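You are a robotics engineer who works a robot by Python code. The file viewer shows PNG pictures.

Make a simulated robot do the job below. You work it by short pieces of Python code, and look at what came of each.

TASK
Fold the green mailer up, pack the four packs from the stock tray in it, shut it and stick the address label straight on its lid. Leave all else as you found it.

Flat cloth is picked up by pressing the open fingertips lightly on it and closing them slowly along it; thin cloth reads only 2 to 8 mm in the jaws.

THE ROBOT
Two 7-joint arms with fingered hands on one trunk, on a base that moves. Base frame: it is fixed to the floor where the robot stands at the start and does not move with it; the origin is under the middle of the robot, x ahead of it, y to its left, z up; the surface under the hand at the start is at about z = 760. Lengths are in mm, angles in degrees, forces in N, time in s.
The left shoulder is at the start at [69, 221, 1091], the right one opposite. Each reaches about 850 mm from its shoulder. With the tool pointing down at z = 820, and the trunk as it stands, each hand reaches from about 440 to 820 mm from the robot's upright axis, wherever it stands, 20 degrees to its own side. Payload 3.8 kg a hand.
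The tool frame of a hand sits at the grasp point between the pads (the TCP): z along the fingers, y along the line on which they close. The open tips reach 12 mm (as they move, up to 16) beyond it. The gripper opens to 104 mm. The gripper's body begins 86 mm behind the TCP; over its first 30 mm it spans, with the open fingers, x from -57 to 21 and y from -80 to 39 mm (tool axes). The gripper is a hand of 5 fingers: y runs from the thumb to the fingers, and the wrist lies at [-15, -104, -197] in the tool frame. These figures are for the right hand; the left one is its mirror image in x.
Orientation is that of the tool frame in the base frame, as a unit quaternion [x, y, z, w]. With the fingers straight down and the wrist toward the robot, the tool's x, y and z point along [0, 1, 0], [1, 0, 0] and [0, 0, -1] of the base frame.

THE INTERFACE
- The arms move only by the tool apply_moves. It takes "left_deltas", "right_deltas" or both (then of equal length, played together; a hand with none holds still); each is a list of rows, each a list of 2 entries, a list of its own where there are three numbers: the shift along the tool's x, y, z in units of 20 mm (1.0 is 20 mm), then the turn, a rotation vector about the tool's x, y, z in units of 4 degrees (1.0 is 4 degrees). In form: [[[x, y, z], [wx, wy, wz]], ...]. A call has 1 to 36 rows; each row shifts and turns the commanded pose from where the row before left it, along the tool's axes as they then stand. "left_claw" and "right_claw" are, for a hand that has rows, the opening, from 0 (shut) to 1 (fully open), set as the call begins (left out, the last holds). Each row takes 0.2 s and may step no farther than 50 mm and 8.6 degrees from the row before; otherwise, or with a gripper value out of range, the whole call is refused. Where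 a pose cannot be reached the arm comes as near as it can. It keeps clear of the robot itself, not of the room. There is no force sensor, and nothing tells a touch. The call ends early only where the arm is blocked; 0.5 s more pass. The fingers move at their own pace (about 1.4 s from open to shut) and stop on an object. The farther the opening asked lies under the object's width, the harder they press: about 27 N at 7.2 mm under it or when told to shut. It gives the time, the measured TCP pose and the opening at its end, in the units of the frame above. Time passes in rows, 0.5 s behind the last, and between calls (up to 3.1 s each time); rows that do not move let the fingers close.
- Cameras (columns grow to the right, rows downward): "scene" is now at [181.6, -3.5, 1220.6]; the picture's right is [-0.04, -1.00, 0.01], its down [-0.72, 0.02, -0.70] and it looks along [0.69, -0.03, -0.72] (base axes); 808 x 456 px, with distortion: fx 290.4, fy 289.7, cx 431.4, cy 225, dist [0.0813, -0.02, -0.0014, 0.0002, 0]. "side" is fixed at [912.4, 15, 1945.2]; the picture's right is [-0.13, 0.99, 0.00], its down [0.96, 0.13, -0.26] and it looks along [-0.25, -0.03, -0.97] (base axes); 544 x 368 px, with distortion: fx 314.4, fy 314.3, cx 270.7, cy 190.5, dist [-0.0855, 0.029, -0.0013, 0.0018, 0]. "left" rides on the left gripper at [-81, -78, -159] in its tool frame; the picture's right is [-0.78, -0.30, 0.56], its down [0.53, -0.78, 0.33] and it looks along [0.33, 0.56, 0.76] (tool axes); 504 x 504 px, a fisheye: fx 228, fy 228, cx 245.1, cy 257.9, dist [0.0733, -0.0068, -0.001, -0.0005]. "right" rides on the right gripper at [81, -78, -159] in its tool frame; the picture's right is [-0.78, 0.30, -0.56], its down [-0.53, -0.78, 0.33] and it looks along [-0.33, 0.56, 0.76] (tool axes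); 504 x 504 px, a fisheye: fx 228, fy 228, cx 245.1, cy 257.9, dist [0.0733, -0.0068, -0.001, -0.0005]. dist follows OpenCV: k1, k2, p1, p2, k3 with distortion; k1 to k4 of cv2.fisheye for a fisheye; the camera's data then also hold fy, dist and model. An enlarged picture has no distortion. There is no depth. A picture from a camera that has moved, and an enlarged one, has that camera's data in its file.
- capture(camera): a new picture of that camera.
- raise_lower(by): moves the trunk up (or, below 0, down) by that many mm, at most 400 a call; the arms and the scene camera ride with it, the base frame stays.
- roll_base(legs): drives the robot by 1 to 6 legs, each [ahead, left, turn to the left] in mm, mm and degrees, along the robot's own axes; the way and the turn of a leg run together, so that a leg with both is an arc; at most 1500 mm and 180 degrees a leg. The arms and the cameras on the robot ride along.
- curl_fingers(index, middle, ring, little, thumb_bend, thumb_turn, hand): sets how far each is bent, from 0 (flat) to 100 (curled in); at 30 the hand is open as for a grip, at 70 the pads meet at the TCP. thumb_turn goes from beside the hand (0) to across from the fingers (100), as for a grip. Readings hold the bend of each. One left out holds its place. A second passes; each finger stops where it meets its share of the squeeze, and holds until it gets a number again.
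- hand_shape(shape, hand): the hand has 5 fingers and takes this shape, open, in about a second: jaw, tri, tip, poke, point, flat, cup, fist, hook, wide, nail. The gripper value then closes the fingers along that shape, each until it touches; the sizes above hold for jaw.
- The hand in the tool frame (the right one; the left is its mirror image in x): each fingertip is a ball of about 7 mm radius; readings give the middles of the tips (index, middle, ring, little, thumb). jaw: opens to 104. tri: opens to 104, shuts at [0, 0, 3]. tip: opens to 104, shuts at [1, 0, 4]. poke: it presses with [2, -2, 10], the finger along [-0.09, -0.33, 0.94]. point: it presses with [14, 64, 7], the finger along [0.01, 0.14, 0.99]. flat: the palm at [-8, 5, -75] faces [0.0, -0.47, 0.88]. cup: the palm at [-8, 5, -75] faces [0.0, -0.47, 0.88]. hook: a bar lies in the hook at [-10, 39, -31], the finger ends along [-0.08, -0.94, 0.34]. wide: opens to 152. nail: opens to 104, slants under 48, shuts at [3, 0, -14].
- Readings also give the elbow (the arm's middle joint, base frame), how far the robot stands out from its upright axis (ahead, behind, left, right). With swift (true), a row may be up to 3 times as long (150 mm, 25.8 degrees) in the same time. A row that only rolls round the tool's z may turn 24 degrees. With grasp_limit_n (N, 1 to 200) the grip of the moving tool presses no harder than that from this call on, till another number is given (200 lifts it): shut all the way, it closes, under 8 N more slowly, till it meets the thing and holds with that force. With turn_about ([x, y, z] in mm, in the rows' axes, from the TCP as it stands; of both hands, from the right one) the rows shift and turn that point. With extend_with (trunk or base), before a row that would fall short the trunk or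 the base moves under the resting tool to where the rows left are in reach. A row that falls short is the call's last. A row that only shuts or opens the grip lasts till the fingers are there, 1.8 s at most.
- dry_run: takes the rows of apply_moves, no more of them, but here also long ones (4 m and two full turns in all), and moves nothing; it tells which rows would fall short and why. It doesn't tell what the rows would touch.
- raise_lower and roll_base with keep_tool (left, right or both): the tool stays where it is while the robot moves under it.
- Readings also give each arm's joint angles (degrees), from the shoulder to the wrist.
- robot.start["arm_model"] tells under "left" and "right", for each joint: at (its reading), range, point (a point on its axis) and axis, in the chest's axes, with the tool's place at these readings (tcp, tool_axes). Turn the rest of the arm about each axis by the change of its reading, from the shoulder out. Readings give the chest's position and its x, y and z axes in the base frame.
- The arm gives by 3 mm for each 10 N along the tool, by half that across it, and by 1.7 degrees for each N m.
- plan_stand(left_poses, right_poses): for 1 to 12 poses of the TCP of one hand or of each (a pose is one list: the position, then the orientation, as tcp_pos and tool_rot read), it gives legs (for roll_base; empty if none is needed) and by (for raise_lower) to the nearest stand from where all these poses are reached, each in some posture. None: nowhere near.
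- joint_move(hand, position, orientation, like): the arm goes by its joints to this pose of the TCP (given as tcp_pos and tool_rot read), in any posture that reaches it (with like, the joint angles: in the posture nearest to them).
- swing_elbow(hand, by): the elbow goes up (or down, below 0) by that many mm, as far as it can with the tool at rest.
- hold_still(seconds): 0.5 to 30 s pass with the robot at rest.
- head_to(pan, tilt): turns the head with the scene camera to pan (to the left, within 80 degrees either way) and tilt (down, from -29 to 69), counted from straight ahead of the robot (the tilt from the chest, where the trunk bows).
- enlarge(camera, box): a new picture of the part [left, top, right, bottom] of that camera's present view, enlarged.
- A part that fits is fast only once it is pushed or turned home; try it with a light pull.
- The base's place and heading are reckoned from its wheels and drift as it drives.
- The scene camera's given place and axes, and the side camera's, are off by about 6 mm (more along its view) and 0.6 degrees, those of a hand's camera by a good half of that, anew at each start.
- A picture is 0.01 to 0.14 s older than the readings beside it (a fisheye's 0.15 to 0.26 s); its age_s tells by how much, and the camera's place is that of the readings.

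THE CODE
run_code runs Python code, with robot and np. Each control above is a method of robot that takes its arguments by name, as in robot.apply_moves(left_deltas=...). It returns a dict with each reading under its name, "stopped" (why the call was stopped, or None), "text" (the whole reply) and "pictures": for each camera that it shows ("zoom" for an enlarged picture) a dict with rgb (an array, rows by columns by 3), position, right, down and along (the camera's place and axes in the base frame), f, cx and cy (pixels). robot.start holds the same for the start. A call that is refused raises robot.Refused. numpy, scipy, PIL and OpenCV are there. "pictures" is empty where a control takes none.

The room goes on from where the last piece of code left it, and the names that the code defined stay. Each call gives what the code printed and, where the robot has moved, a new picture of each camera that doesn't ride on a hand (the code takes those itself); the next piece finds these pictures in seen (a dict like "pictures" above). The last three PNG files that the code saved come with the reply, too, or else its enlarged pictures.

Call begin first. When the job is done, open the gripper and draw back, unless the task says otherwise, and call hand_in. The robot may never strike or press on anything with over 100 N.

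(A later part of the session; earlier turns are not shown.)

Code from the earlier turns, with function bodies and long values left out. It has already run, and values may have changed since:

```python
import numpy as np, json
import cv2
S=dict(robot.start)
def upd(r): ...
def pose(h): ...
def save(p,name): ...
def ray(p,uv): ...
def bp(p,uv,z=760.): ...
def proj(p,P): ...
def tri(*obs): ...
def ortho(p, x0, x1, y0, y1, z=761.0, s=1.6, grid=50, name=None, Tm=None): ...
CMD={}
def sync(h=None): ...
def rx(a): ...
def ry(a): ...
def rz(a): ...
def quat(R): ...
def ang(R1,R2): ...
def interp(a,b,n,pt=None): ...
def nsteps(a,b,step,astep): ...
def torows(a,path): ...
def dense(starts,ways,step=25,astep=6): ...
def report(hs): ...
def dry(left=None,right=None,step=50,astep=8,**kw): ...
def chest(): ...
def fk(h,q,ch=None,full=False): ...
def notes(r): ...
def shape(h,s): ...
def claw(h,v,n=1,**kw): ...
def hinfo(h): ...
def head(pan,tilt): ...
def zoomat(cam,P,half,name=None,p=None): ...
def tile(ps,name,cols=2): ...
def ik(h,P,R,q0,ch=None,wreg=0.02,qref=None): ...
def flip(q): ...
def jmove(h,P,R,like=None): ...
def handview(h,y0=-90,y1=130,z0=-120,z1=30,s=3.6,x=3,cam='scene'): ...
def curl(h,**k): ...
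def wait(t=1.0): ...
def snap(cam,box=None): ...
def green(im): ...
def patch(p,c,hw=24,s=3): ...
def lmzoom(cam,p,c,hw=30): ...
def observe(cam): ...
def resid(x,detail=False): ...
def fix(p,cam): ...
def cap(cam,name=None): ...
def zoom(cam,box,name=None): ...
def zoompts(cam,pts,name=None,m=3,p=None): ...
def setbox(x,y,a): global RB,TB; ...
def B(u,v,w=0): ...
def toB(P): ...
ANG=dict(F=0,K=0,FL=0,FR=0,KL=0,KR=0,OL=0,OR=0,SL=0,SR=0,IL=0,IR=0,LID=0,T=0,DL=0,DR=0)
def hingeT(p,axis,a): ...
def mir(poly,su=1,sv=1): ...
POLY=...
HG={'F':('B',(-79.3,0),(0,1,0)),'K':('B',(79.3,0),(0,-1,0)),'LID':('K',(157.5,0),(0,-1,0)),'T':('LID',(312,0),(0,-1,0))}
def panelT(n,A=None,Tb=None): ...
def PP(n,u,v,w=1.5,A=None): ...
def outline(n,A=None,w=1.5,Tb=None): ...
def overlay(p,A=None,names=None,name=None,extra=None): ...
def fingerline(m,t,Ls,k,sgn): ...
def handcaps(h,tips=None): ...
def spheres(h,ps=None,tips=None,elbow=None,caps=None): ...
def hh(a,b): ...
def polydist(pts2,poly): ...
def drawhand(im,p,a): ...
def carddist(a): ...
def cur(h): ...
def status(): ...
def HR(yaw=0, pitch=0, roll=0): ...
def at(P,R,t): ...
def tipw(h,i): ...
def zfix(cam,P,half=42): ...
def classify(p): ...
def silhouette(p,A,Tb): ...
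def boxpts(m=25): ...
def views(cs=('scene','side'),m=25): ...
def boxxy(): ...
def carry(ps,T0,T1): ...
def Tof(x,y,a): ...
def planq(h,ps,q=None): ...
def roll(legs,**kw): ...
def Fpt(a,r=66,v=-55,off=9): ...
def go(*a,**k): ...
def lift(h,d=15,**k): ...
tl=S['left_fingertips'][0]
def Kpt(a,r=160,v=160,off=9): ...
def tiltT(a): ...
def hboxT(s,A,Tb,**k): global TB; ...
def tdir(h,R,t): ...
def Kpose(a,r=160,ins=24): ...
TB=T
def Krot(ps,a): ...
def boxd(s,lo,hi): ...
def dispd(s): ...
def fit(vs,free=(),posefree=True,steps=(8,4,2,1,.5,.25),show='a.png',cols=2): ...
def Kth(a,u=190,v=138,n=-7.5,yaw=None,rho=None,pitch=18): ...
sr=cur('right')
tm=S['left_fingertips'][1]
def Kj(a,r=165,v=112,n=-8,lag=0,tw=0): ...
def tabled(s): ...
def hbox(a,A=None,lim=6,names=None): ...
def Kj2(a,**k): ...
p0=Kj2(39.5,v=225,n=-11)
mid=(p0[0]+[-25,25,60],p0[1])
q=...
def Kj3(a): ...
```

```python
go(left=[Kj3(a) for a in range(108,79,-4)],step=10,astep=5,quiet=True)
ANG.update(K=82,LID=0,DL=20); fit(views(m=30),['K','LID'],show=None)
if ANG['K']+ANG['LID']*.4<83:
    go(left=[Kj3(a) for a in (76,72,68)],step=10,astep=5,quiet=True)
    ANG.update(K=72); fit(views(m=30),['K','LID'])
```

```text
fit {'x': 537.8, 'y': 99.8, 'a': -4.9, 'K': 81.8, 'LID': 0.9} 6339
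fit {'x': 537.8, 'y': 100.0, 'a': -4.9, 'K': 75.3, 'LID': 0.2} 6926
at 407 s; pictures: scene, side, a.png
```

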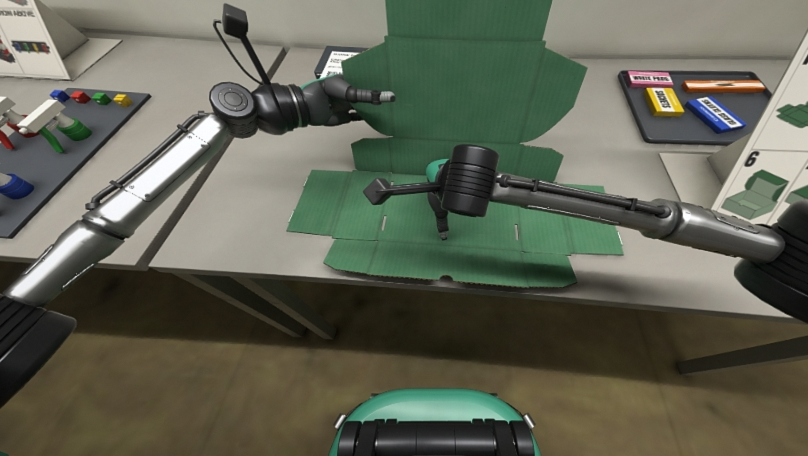

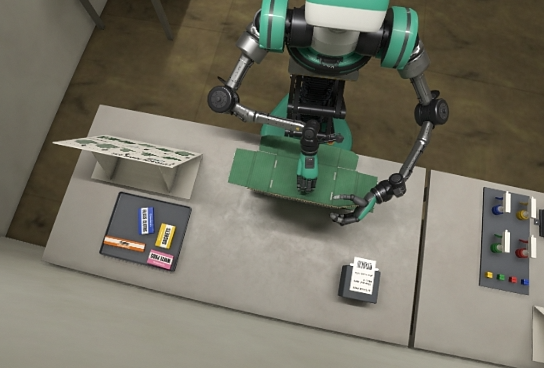

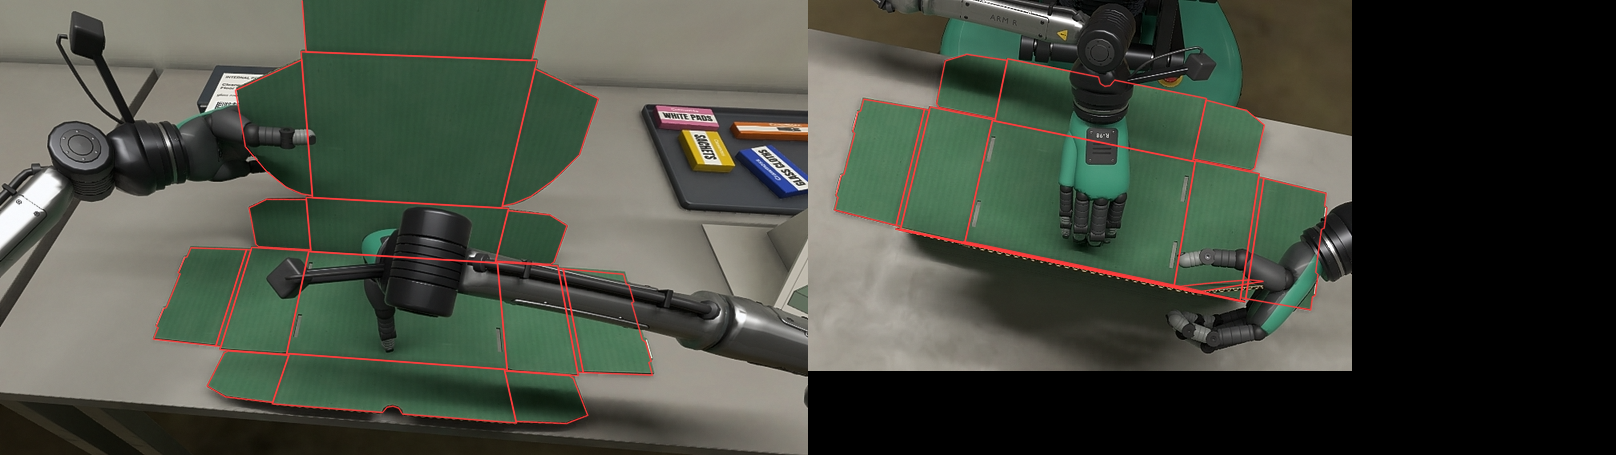

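```python
lift('right',16); claw('right',0.5); wait(1); hinfo('right')
RH=HR(8,2); holdR=(B(-38,10,5),RH); qh,elh,e=planq('right',holdR); sh=spheres('right',(holdR[0]+[0,0,8],RH),elbow=elh); print(qh,hbox(sh))
q=None
for a in(112,120,128):
    ps=Kj3(a); q,el,e=planq('left',ps,q); s=spheres('left',ps,elbow=el); A=dict(ANG,K=a-4,LID=5); print(a,q,round(e,1),hbox(s,A,lim=6),hh(s,sh),tabled(s),'|',hbox(sh,A,lim=15,names=['K','LID','T','DL','DR']))
```

```text
right jaw w 52.0 bend [50.0, 50.0, 50.0, 50.0, 50.0, 100.0] tips [[6.3, 33.4, 4.0], [-11.4, 33.4, 4.6], [-26.8, 33.1, 0.3], [-42.0, 35.9, -12.8], [0.1, -34.2, 2.4]]
[ 66.44  34.36 -80.56 121.66  20.95 -88.01  79.26] B:th2 -2, B:mid2 -1, B:idx2 -0, F:th2 1, table:th2 2
112 [ 19.11  45.98 -21.1  110.57 112.75 -28.16  29.04] 0.0 LID:ring2 -6, LID:mid2 1, DL:lit2 -9, DL:ring2 -6, DL:lit1 -1 (77.2, 'th2', 'palm') (83.1, 'palm') | table:th2 2
120 [ 14.18  45.22 -18.14 112.67 114.16 -28.21  24.51] 0.0 LID:ring2 -6, LID:mid2 3, DL:lit2 -7, DL:ring2 -6, DL:th0 -5 (75.0, 'th2', 'palm') (77.3, 'palm') | table:th2 2
128 [  9.37  43.72 -15.23 114.2  115.57 -28.87  19.47] 0.0 LID:ring2 -6, LID:mid2 5, DL:th0 -11, DL:lit2 -8, DL:ring2 -6 (71.9, 'th1', 'cam') (69.6, 'palm') | LID:palm 7, LID:mid0 8, LID:idx0 8, T:wrist 9, T:fore 11, table:th2 2
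at 410 s; pictures: scene, side
```

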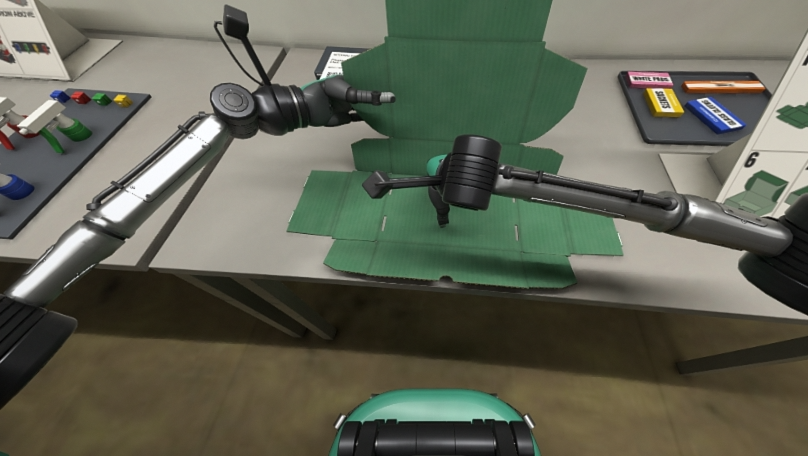

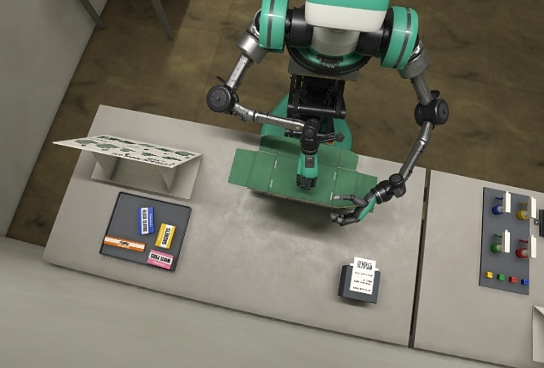

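```python
def Kj3(a): return Kj(a,lag=np.interp(a,[75,128],[0,32]),tw=-3,r=np.interp(a,[45,85],[165,128]),n=np.interp(a,[75,128],[-8,-15]),v=np.interp(a,[75,128],[112,117]))
holdR=(B(-38,32,4),RH); sh=spheres('right',(holdR[0]+[0,0,8],RH),elbow=elh)
ps=Kj3(128); q,el,e=planq('left',ps); s=spheres('left',ps,elbow=el); print(hh(s,sh),tabled(s),hbox(s,dict(ANG,K=124,LID=5)))
go(right=(B(-38,32,22),RH),quiet=True); go(right=holdR,step=4)
go(left=[Kj3(a) for a in range(72,129,4)],step=10,astep=5); report(['right'])
ANG.update(K=123,LID=5); fit(views(m=30),['K','LID','DL'])
wait(30)
go(left=[Kj3(a) for a in range(124,81,-4)],step=10,astep=5,quiet=True)
ANG.update(K=90,LID=0,DL=20); fit(views(m=30),['K','LID'],show='b.png')
```

```text
(55.7, 'th2', 'palm') (53.6, 'wrist') LID:ring2 -2, LID:mid2 3, DL:lit2 -6, DL:ring2 -3, DL:th0 -0
right at [503.2 136.2 774.7] err [0.59 1.09 9.7 ] aerr 0.7 w 52.2 q [67.2, 29.6, -79.4, 118.8, 22.4, -90.2, 78.9]
left at [533.  220.4 880.2] err [ 2.43  0.82 -0.24] aerr 0.3 w 46.5 q [6.5, 35.5, -10.6, 110.0, 123.3, -34.8, -1.6]
right at [503.8 135.5 776. ] err [ 1.19  0.39 11.  ] aerr 1.0 w 52.7 q [67.3, 29.6, -79.3, 118.7, 22.7, -90.2, 78.6]
fit {'x': 537.5, 'y': 99.5, 'a': -4.9, 'K': 125.7, 'LID': 1.2, 'DL': 18.0} 3889
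fit {'x': 537.8, 'y': 99.8, 'a': -4.9, 'K': 90.7, 'LID': 0.8} 5851
at 449 s; pictures: scene, side, a.png, b.png
```

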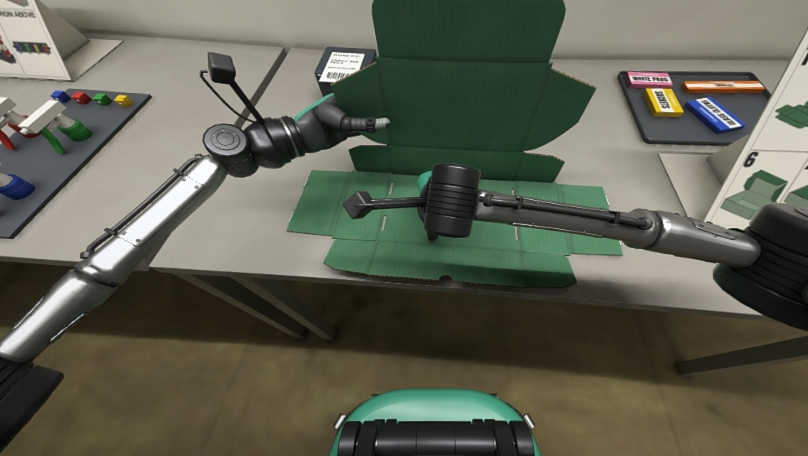

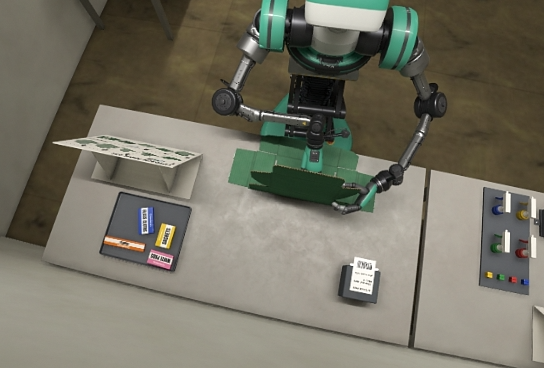

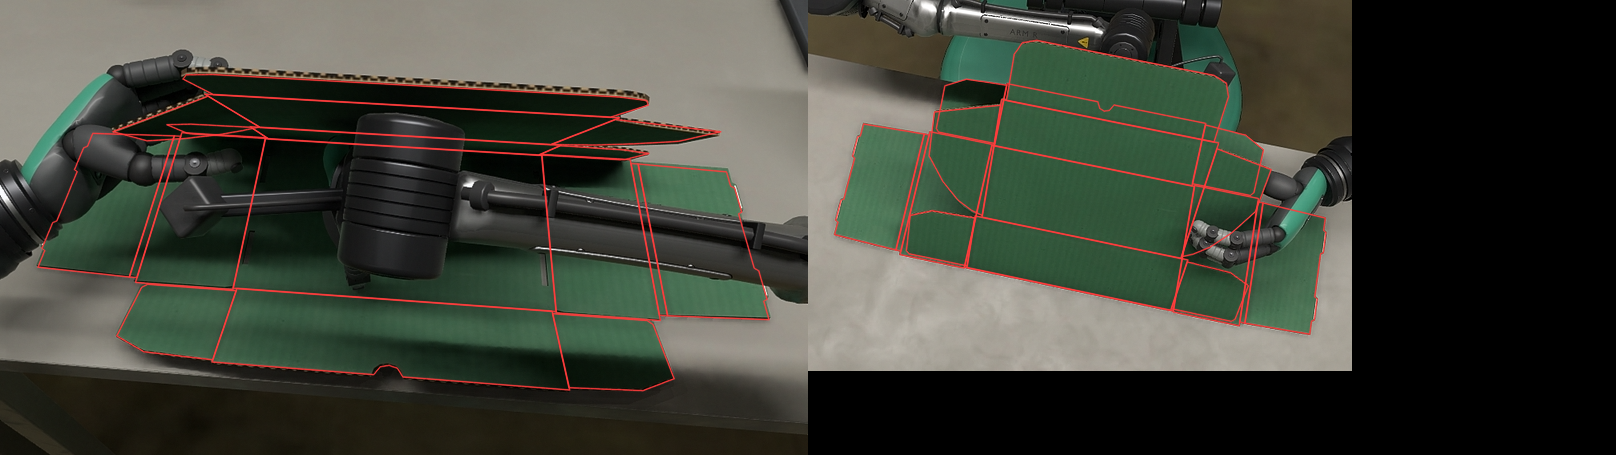

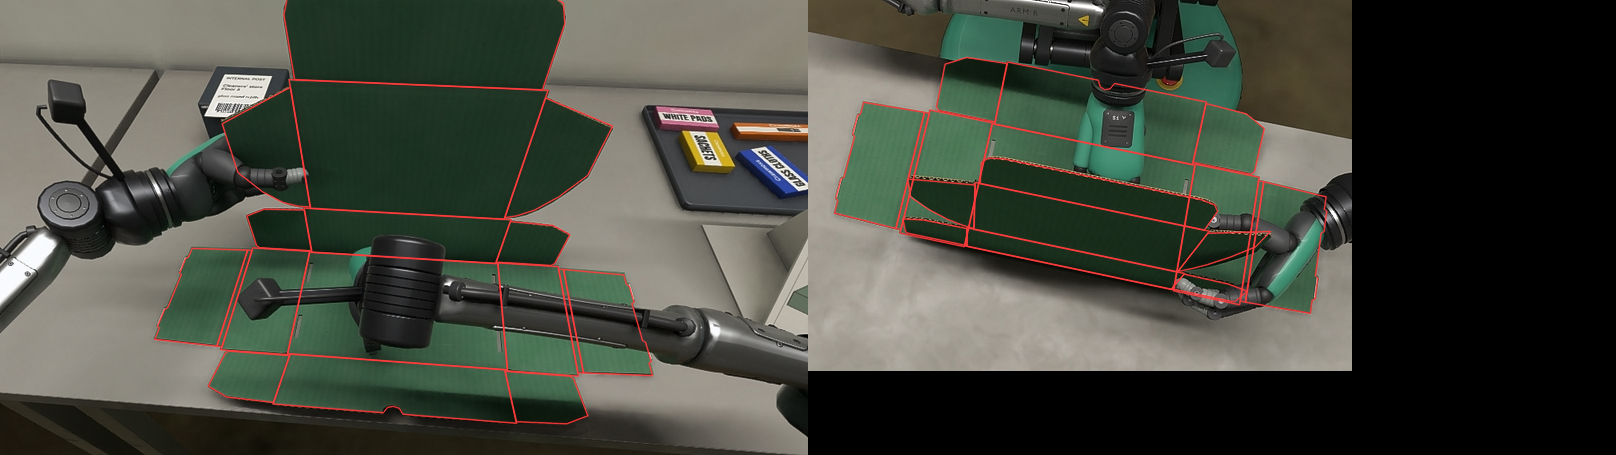

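```python
ps=CMD['left']
go(left=[(ps[0]+RB@[0,110,0],ps[1])],step=15,quiet=True)
go(left=[(B(0,280,190),HR(-70,10))],astep=7)
go(right=(B(-70,-10,110),HR(15,0)),quiet=True)
roll([[-55,0,0]])
shape('right','nail'); claw('right',0.25); claw('left',0.9); wait(1.5); curl('right',index=100); wait(2); hinfo('left'); hinfo('right'); th=S['right_fingertips'][4]
fit(views(m=30),['K','LID','DL','F'])
RL=HR(-88,0.8); holdL=(B(-6,62,4),RL); qh,elh,e=planq('left',holdL); sh=spheres('left',(holdL[0]+[0,0,8],RL),elbow=elh); print(qh,hbox(sh,lim=15))
RR=HR(15,20); q=None
for a in(12,45,90,110,128):
    ps=at(Fpt(a,v=-28),RR,th); q,el,e=planq('right',ps,q); s=spheres('right',ps,elbow=el); A=dict(ANG,F=max(a,18))
    print(a,q,hh(s,sh),hbox(s,A),'|',hbox(sh,A,names=['F','FL'],lim=15))
```

```text
left at [563.9 379.3 950.5] err [ 2.05  0.59 -0.5 ] aerr 0.4 w 46.1 q [55.8, 56.5, -22.0, 96.3, 103.9, -86.7, -47.4]
None [] [-11.6, 131.6, 0.0] [21.6, 130.6, 1098.7]
left jaw w 92.7 bend [34.0, 34.0, 34.0, 35.0, 35.0, 98.0] tips [[-5.9, 54.5, 4.2], [11.0, 52.8, 3.3], [27.2, 53.3, 0.0], [43.2, 53.2, -16.6], [-0.3, -54.9, 2.1]]
right fingers w 30.5 bend [100.0, 93.0, 95.0, 96.0, 50.0, 99.0] tips [[6.3, -5.0, -57.7], [-8.8, -4.2, -47.1], [-25.7, -7.0, -54.9], [-36.6, -8.4, -61.9], [3.1, -21.5, -15.3]]
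fit {'x': 537.8, 'y': 99.8, 'a': -4.9, 'K': 90.7, 'LID': 0.8, 'DL': 16.5, 'F': 18.5} 8388
[ 61.34  23.23 -49.06  77.79  80.   -78.14 -56.37] B:th2 -2, B:idx2 -2, B:mid2 -1, DL:wrist 10, DL:fore 12, OL:th2 2, table:th2 2
12 [ 58.78  47.42 -89.59 134.6   -9.5  -78.75  84.66] (84.4, 'mid0', 'idx1') F:mid1 5, F:mid2 6, table:th2 -1 | table:th2 2
45 [ 62.53  47.94 -85.76 136.92  -2.46 -80.34  81.65] (76.3, 'mid0', 'idx0') F:th2 -0 | table:th2 2
90 [ 67.34  47.57 -81.07 132.49   6.35 -76.79  77.83] (46.4, 'idx0', 'idx0') F:th2 -0 | table:th2 2
110 [ 68.46  46.88 -80.21 128.45   8.27 -73.69  76.51] (33.9, 'idx0', 'idx0') F:th2 -1 | table:th2 2
128 [ 68.77  46.01 -80.1  124.36   8.74 -70.57  75.77] (28.4, 'idx0', 'idx0') F:th2 -0 | F:th0 5, F:th1 9, F:idx0 10, FL:th0 14, table:th2 2
at 467 s; pictures: scene, side, a.png
```

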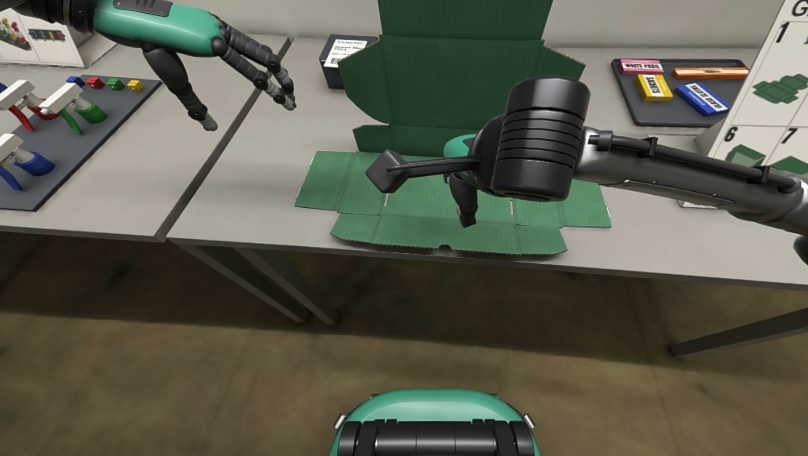

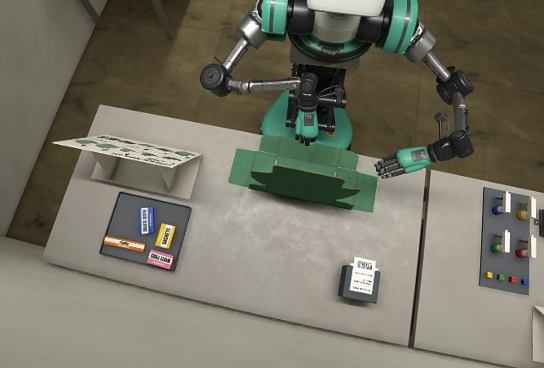

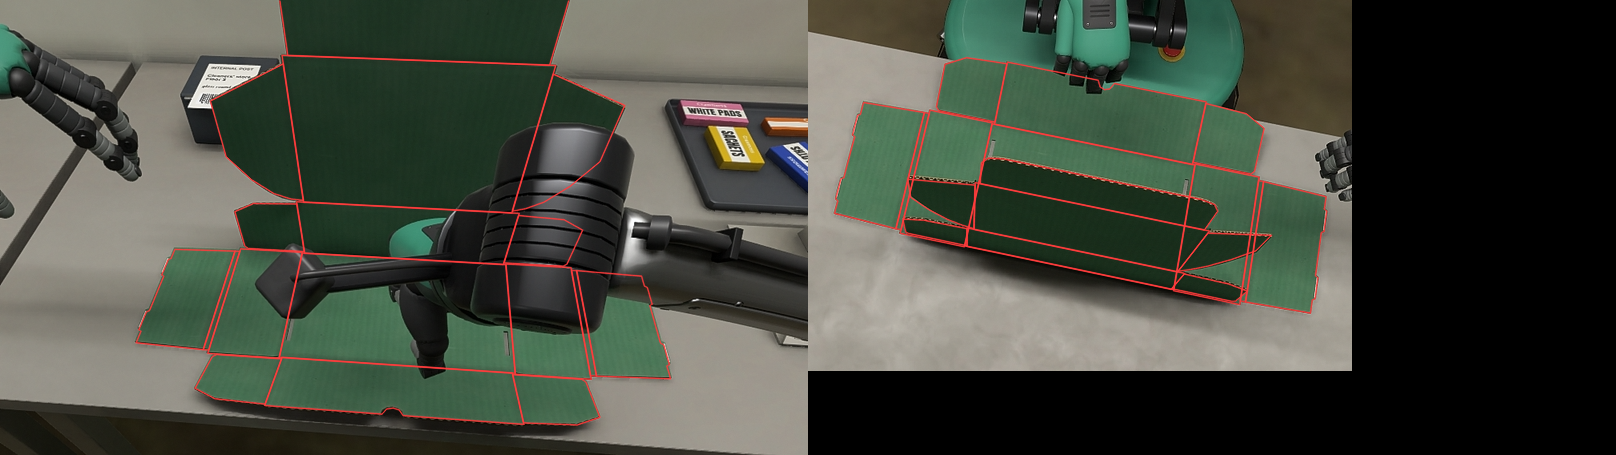

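```python
go(right=[at(B(-130,-28,70),RR,th),at(B(-170,-28,40),RR,th),at(B(-170,-28,13),RR,th)],step=20)
holdL=(B(-5,62,3),RL)
go(left=[(B(-12,120,110),RL),(B(-6,62,60),RL),(B(-5,62,20),RL)],quiet=True); go(left=holdL,step=4)
go(right=[at(B(-147,-28,12),RR,th)]+[at(Fpt(a,v=-28),RR,th) for a in range(20,91,5)],step=10); report(['left'])
ANG['F']=87; fit(views(m=30),['F'],show=None)
go(right=[at(Fpt(a,v=-28,r=64),RR,th) for a in list(range(95,126,5))+[129]],step=10); report(['left']); print(S['right_fingertips'][4])
ANG['F']=125; fit(views(m=30),['F'])
```

```text
right at [391.2  87.9 766.5] err [-0.37  0.18 -0.48] aerr 0.4 w 30.5 q [56.5, 47.7, -90.1, 138.6, -12.2, -82.2, 84.3]
left at [538.2 161.  773.1] err [ 0.16 -0.95  9.1 ] aerr 0.8 w 93.3 q [61.8, 23.7, -49.0, 78.3, 80.8, -78.0, -56.2]
right at [469.4  80.6 822.2] err [-3.58 -0.18  0.72] aerr 0.5 w 33.2 q [66.6, 47.9, -80.3, 133.0, 6.3, -76.5, 77.3]
left at [537.4 161.1 773.5] err [-0.64 -0.85  9.5 ] aerr 0.8 w 95.1 q [62.1, 23.6, -49.1, 78.2, 80.5, -78.0, -55.9]
fit {'x': 542.0, 'y': 97.2, 'a': -3.1, 'F': 85.2} 7638
right at [517.2  73.3 814.2] err [-2.91  0.08  3.32] aerr 0.4 w 31.1 q [68.6, 46.8, -79.6, 124.3, 9.0, -69.3, 75.3]
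left at [537.2 160.6 773.3] err [-0.84 -1.35  9.3 ] aerr 0.7 w 92.9 q [62.1, 23.5, -49.1, 78.3, 80.4, -78.0, -55.7]
[2.4, -21.9, -15.1]
fit {'x': 542.8, 'y': 97.0, 'a': -3.0, 'F': 125.0} 6389
at 481 s; pictures: scene, side, a.png
```

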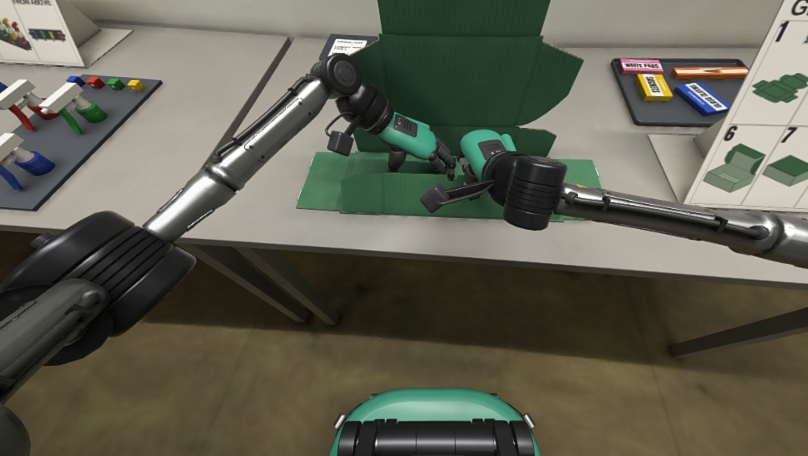

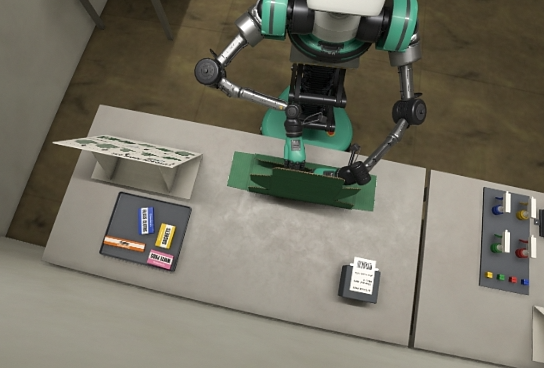

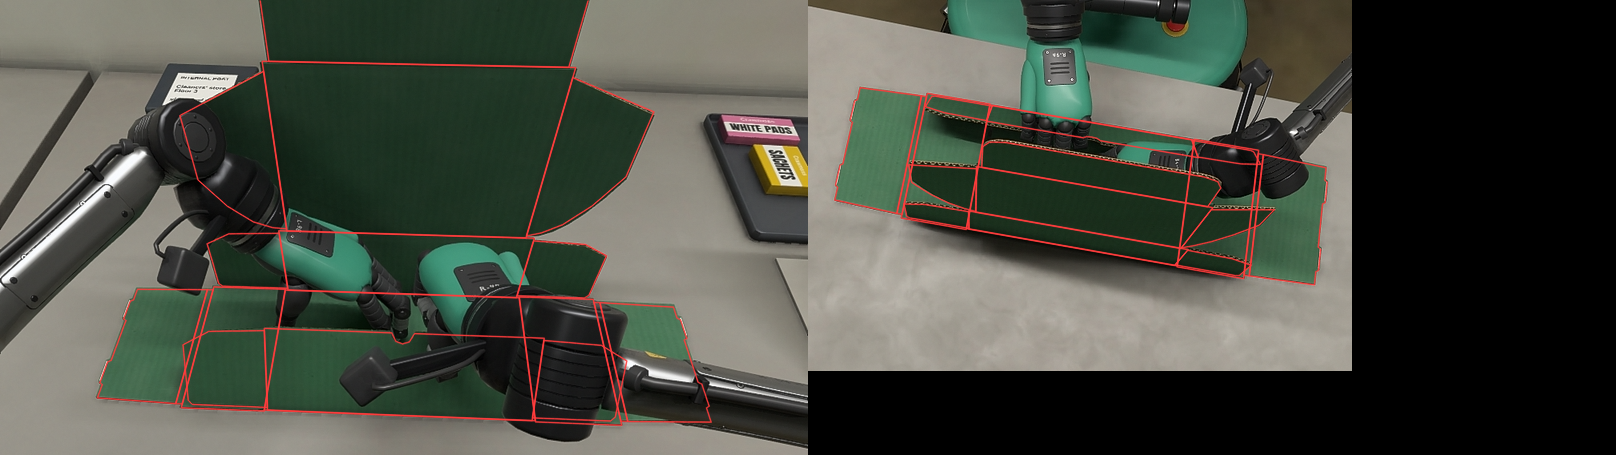

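```python
def desc(n): return [n]+[m for k in HG if HG[k][0]==n for m in desc(k)]
def freeedges(n):
    P=np.array(POLY[n],float); out=[]
    hs=[HG[k] for k in HG if HG[k][0]==n]+([HG[n]] if n in HG else [])
    for i in range(len(P)):
        a,b=P[i],P[(i+1)%len(P)]
        if any((abs(a[0]-h[1][0])<.5 and abs(b[0]-h[1][0])<.5) if h[2][1] else (abs(a[1]-h[1][1])<.5 and abs(b[1]-h[1][1])<.5) for h in hs): continue
        k=max(2,int(np.linalg.norm(b-a)/2.5)); out+=list(np.linspace(a,b,k))
    return np.c_[np.array(out),np.full(len(out),1.5)]
FE={n:freeedges(n) for n in POLY if n!='B'}
def edgefeat(p):
    f=p['rgb'].astype(np.float32); g=np.clip(((f[...,1]-f[...,0])/(f[...,1]+8)-0.02)/0.3,0,1); g=cv2.GaussianBlur(g,(0,0),0.6)
    e=cv2.morphologyEx(g,cv2.MORPH_CLOSE,cv2.getStructuringElement(cv2.MORPH_ELLIPSE,(11,11)))-g
    return cv2.GaussianBlur(e,(0,0),1.2)*classify(p)[1].clip(0.6,1)
def scan(vs,n,lo,hi,names=None,st=.5):
    fs=[edgefeat(p) for p in vs]; aa=np.arange(lo,hi,st); sc=np.zeros((len(vs),len(aa)))
    for j,a in enumerate(aa):
        A=dict(ANG);A[n]=a; P=np.concatenate([FE[m]@panelT(m,A)[:3,:3].T+panelT(m,A)[:3,3] for m in names or desc(n)])
        for i,(p,f) in enumerate(zip(vs,fs)):
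            uv=proj(p,P).astype(np.float32); sc[i,j]=cv2.remap(f,uv[:,:1],uv[:,1:],cv2.INTER_LINEAR).mean()
    b=aa[sc.sum(0).argmax()]; ANG[n]=float(b)
    print('scan',n,b,[(float(aa[s.argmax()]),round(float(s.max()-np.median(s)),2)) for s in sc]); return b
def bviews(n=('F',),cs=('scene','side'),m=25):
    P=np.concatenate([outline(k) for x in n for k in desc(x) if k not in('LID','T','DL','DR') or x in('LID','T','DL','DR')]); P=np.concatenate([P+d for d in([m,0,0],[-m,0,0],[0,m,0],[0,-m,0],[0,0,m])])
    return [zoompts(c,P,m=0) for c in cs]
vs=bviews(); scan(vs,'F',105,140)
wait(30)
go(right=[at(Fpt(a,v=-28,r=64),RR,th) for a in range(125,69,-5)],step=10)
ANG['F']=89; vs=bviews(); scan(vs,'F',70,105); tile([overlay(p) for p in vs],'a.png')
```

```text
scan F 128.0 [(133.5, 0.03), (127.5, 0.13)]
right at [457.6  74.8 812.1] err [ 0.23 -1.4  -0.44] aerr 0.3 w 30.6 q [65.1, 49.3, -81.9, 134.7, 3.5, -76.7, 78.8]
scan F 102.5 [(102.5, 0.26), (104.5, 0.01)]
at 514 s; pictures: scene, side, a.png
```

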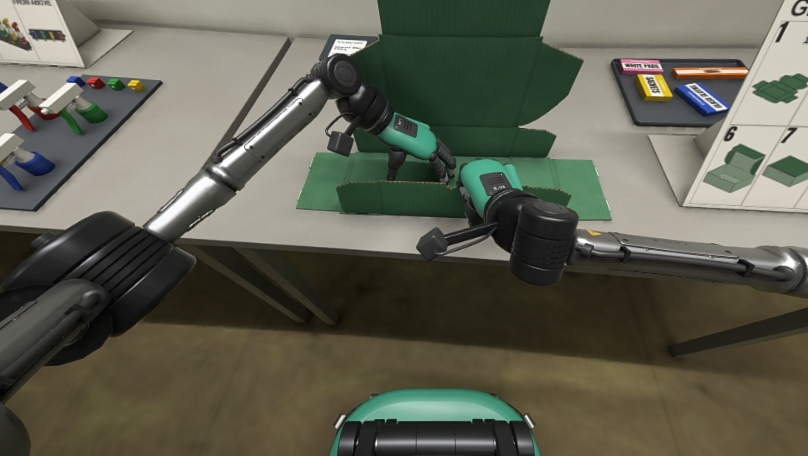

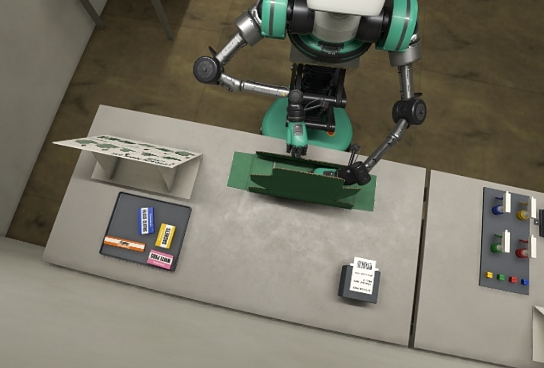

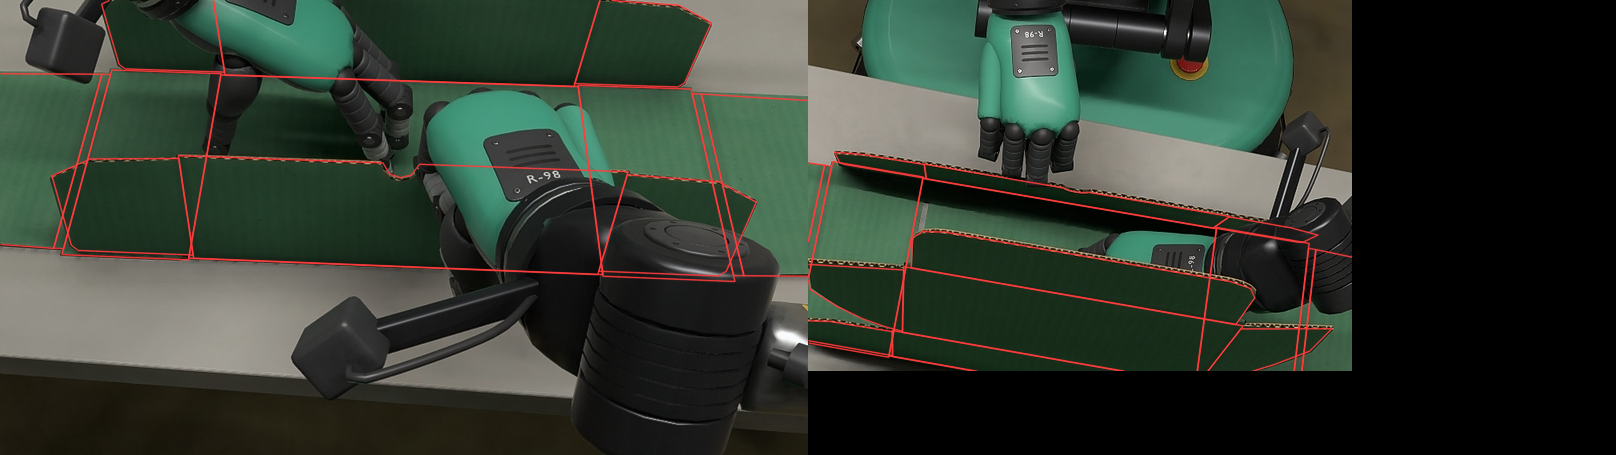

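```python
def pdist(s,n,A=None,parts=None):
    T=panelT(n,A); q=(s[1]-T[:3,3])@T[:3,:3]; d=np.hypot(polydist(q[:,:2],POLY[n]),q[:,2]-1.5)-1.5-s[2]
    if parts: d=np.where([x.startswith(parts) for x in s[0]],d,1e3)
    return float(d.min())
RR2=HR(5,8)
def pullpose(a):
    for u in np.arange(-10,-90,-0.5):
        ps=at(B(u,-50,62),RR2,th)
        if pdist(spheres('right',ps),'F',dict(ANG,F=a))<=0: return ps,u
sl=cur('left')
p1=at(B(-15,-50,105),RR2,th); p2=at(B(-15,-50,62),RR2,th); p3,u3=pullpose(79)
print(u3,[(hh(spheres('right',p),sl),hbox(spheres('right',p),lim=10)) for p in(p1,p2)])
go(right=[at(B(-110,-40,105),RR,th),p1,p2],step=15)
go(right=p3,step=5); vs=bviews(cs=('scene',)); scan(vs,'F',65,105); wait(3)
go(right=p2,step=8); vs=bviews(cs=('scene',)); scan(vs,'F',70,110); tile([overlay(p) for p in vs],'a.png')
```

```text
-57.0 [((64.8, 'th2', 'mid0'), ''), ((46.4, 'idx0', 'ring0'), 'F:th1 10')]
right at [550.2  44.  811.4] err [ 1.53 -1.57  0.56] aerr 0.4 w 30.6 q [72.4, 42.8, -74.4, 113.9, 26.6, -75.4, 69.5]
right at [506.5  46.9 810.8] err [-0.23 -0.87 -0.04] aerr 0.2 w 30.3 q [70.7, 46.0, -75.8, 122.9, 24.1, -79.7, 73.9]
scan F 81.5 [(81.5, 0.37)]
right at [546.9  43.8 811.1] err [-1.77 -1.77  0.26] aerr 0.4 w 30.4 q [72.0, 43.0, -74.2, 114.3, 26.4, -75.6, 69.5]
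scan F 91.0 [(91.0, 0.41)]
at 524 s; pictures: scene, side, a.png
```

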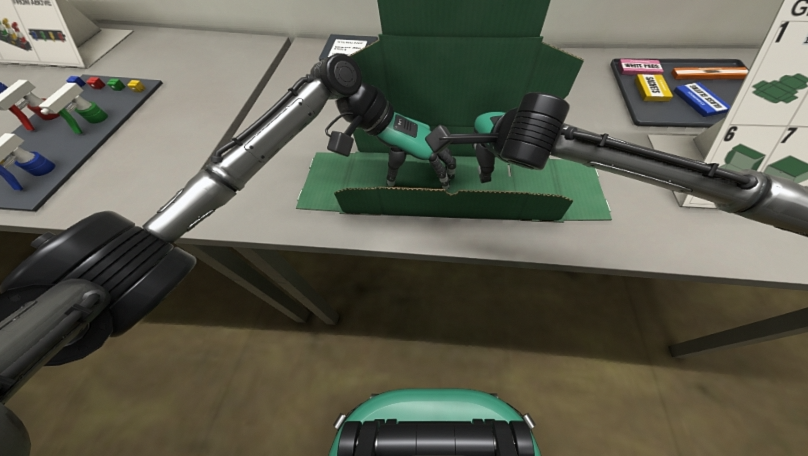

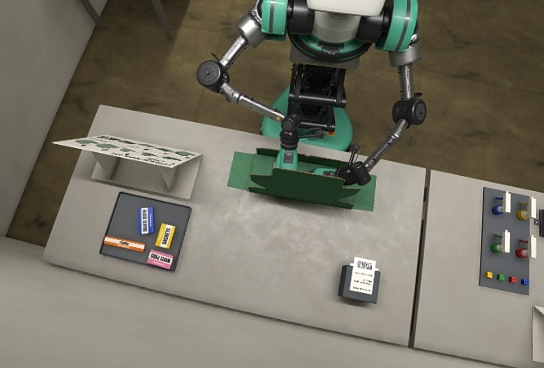

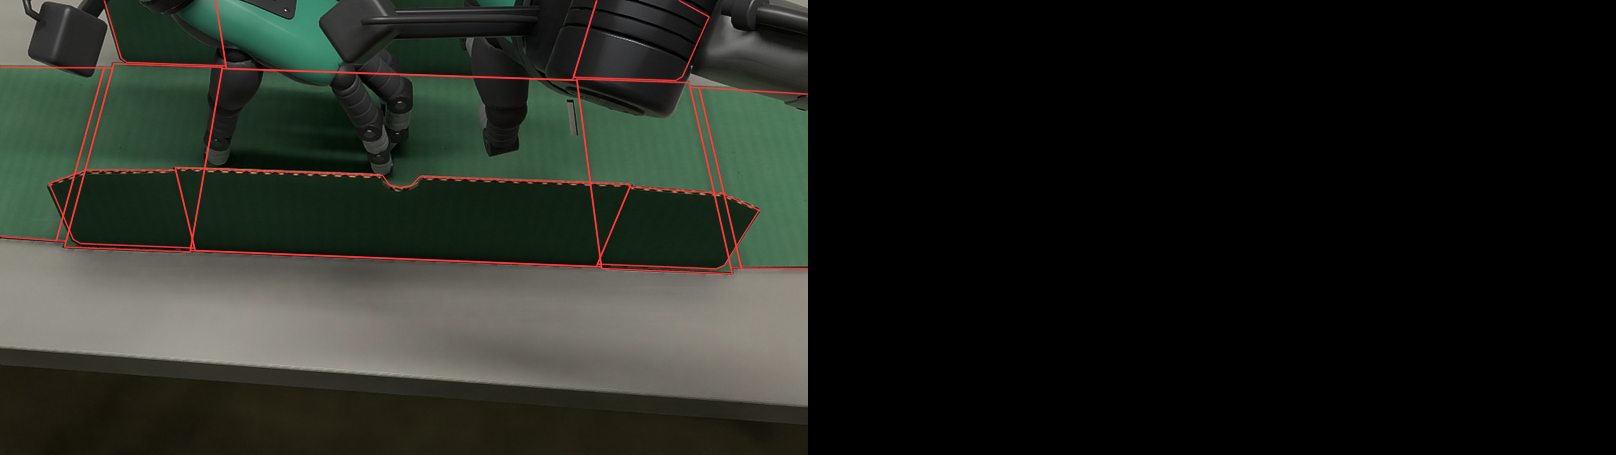

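```python
ANG['F']=90.5
go(right=[at(B(-15,-50,120),RR2,th),at(B(-20,-200,130),HR(35,5),th)],quiet=True)
shape('right','point'); wait(2.5); hinfo('right'); tr=S['right_fingertips'][0]
fit(views(m=30),['K','LID'],show=None)
def Ept(n,e,r=61,w=55,off=9):
    su=1 if n[0]=='K' else -1; sv=1 if n[1]=='L' else -1; e=np.radians(e)
    d=np.array([-su*np.sin(e),sv*np.cos(e)]); nn=np.array([su*np.cos(e),sv*np.sin(e)]); p=np.array([su*79.3,sv*123])+r*d+off*nn
    return B(p[0],p[1],w)
RE=HR(45,3); sl=cur('left'); q=None
for n in('KR','FR'):
  for e in(-8,0,20,45,70,90,110,125):
    ps=at(Ept(n,e,r=np.interp(e,[0,30],[66,61])),RE,tr); q,el,er=planq('right',ps,q); s=spheres('right',ps,elbow=el); A=dict(ANG); A[n]=max(e,0)
    if n=='FR': A['KR']=90
    print(n,e,q,hbox(s,A,lim=7),hh(s,sl)[0],carddist(s)[0])
```

```text
right point w 96.0 bend [29.0, 100.0, 100.0, 100.0, 98.0, 87.0] tips [[14.3, 63.6, -0.1], [-10.4, -6.7, -57.7], [-24.8, -8.6, -63.2], [-36.2, -9.7, -66.1], [19.0, 30.2, -26.7]]
fit {'x': 543.2, 'y': 97.0, 'a': -2.8, 'K': 90.6, 'LID': -2.3} 9039
KR -8 [ 69.93  61.42 -61.24  87.42  91.37 -52.18 -25.5 ]  192.4 77.1
KR 0 [ 69.14  63.3  -61.19  89.79  91.57 -51.54 -24.84] KR:idx2 -1, KR:idx1 0 191.6 80.1
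KR 20 [ 67.6   67.17 -61.47  95.96  90.79 -49.75 -21.71] KR:idx2 0, KR:idx1 1 183.1 91.8
KR 45 [ 66.32  70.48 -62.05 102.78  88.39 -47.83 -16.78] KR:idx2 1, KR:idx1 2 166.7 113.0
KR 70 [ 65.79  71.51 -62.72 108.15  84.3  -46.9  -10.74] KR:idx2 1, KR:idx1 4 145.3 138.1
KR 90 [ 65.97  70.28 -63.26 110.69  80.29 -47.22  -5.74] KR:idx2 0, KR:idx1 5 125.1 158.3
KR 110 [ 66.65  67.43 -63.8  111.3   76.53 -48.33  -1.55] KR:idx2 0, KR:idx1 5 104.0 176.4
KR 125 [ 67.45  64.55 -64.22 110.42  74.31 -49.41   0.62] KR:idx2 -0, KR:idx1 5 89.0 187.8
FR -8 [ 65.08  98.38 -72.06 131.53  89.28 -33.26 -12.03]  201.0 170.8
FR 0 [ 65.37  96.89 -71.64 129.66  90.07 -34.11 -12.88] FR:idx2 1, FR:idx1 5 199.5 165.1
FR 20 [ 66.19  92.26 -70.64 125.73  89.35 -36.51 -12.15] FR:idx2 1, FR:idx1 5 189.0 157.8
FR 45 [ 67.38  86.4  -69.85 121.84  86.86 -39.3   -9.66] FR:idx2 1, FR:idx1 6 171.3 159.2
FR 70 [ 68.59  80.83 -69.58 119.41  82.96 -41.73  -5.6 ] FR:idx2 0, FR:idx1 5 148.0 165.3
FR 90 [ 69.33  77.03 -69.67 118.94  79.05 -43.34  -1.28] FR:idx2 0, FR:idx1 4 126.9 176.6
FR 110 [ 69.71  74.12 -69.9  119.84  74.76 -44.73   3.68] FR:idx2 0, FR:idx1 3 105.9 193.8
FR 125 [ 69.73  72.64 -70.13 121.37  71.45 -45.65   7.59] F:th1 6, FR:idx2 0, FR:idx1 1, FR:th2 2 92.2 208.8
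at 530 s; pictures: scene, side, 790_zoom.png, 792_zoom.png
```

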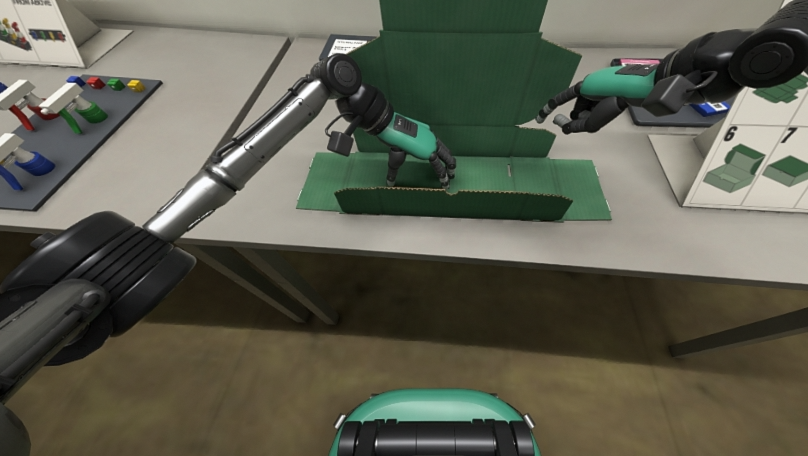

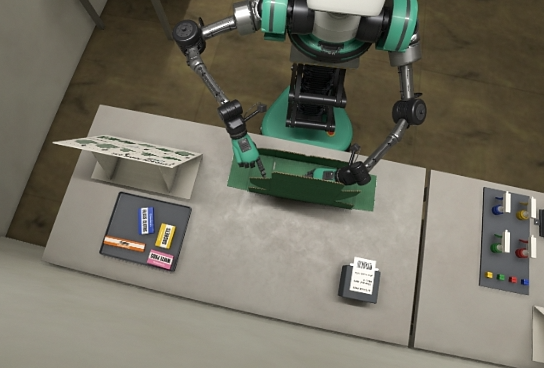

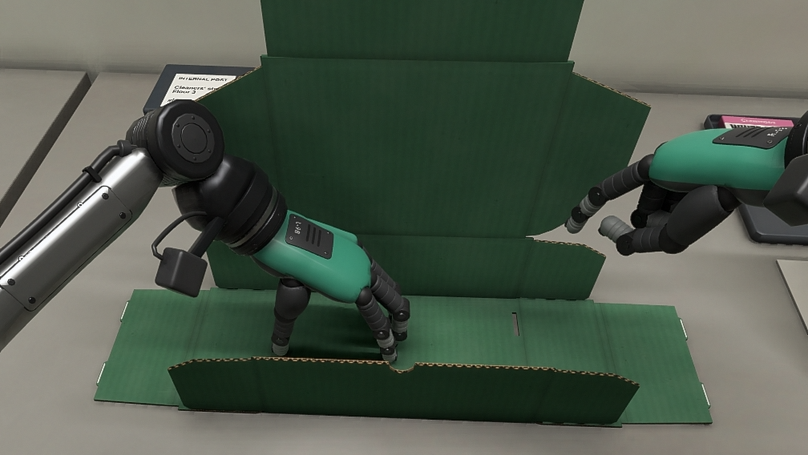

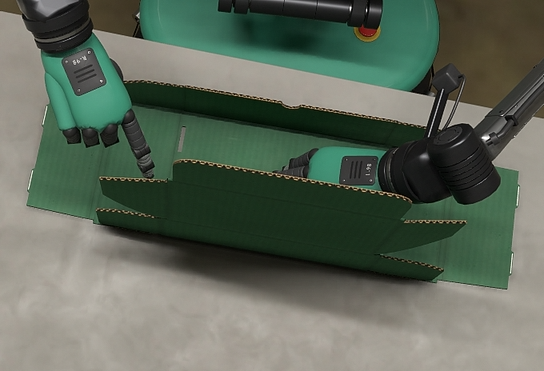

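```python
status()
def Epose(n,e,R=None): return at(Ept(n,e,r=np.interp(e,[0,30],[66,60])),RE if R is None else R,tr if n[1]=='R' else tl)
w=[at(B(50,-228,85),RE,tr),at(B(97,-222,55),RE,tr),Epose('KR',-8)]
for ps in dense({'right':CMD['right']},{'right':w},10)['right']:
    x=hbox(spheres('right',ps),lim=3)
    if x: print(x)
go(right=w,step=15,quiet=True)
go(right=[Epose('KR',e) for e in range(0,113,7)],step=10)
ANG['KR']=108; vs=bviews(('KR',),m=40); scan(vs,'KR',85,130); im=[overlay(p) for p in vs]
go(right=[Epose('KR',e) for e in range(105,60,-7)],step=10,quiet=True)
vs=bviews(('KR',),m=40); scan(vs,'KR',60,110); im+=[overlay(p) for p in vs]
tile(im,'a.png')
```

```text
hands (152.8, 'ring0', 'idx2') card (177.1, 'wrist') L B:th2 -4, B:idx2 -1, B:mid2 -1, OL:th2 1, table:th2 0 R 
right at [520.5 -72.2 811.4] err [-0.41 -6.2  -1.17] aerr 1.2 w 96.0 q [70.4, 68.6, -68.5, 111.4, 76.6, -46.2, -0.1]
scan KR 119.5 [(119.5, 0.02), (107.5, 0.01)]
scan KR 83.0 [(109.0, 0.0), (83.0, 0.03)]
at 539 s; pictures: scene, side, a.png
```

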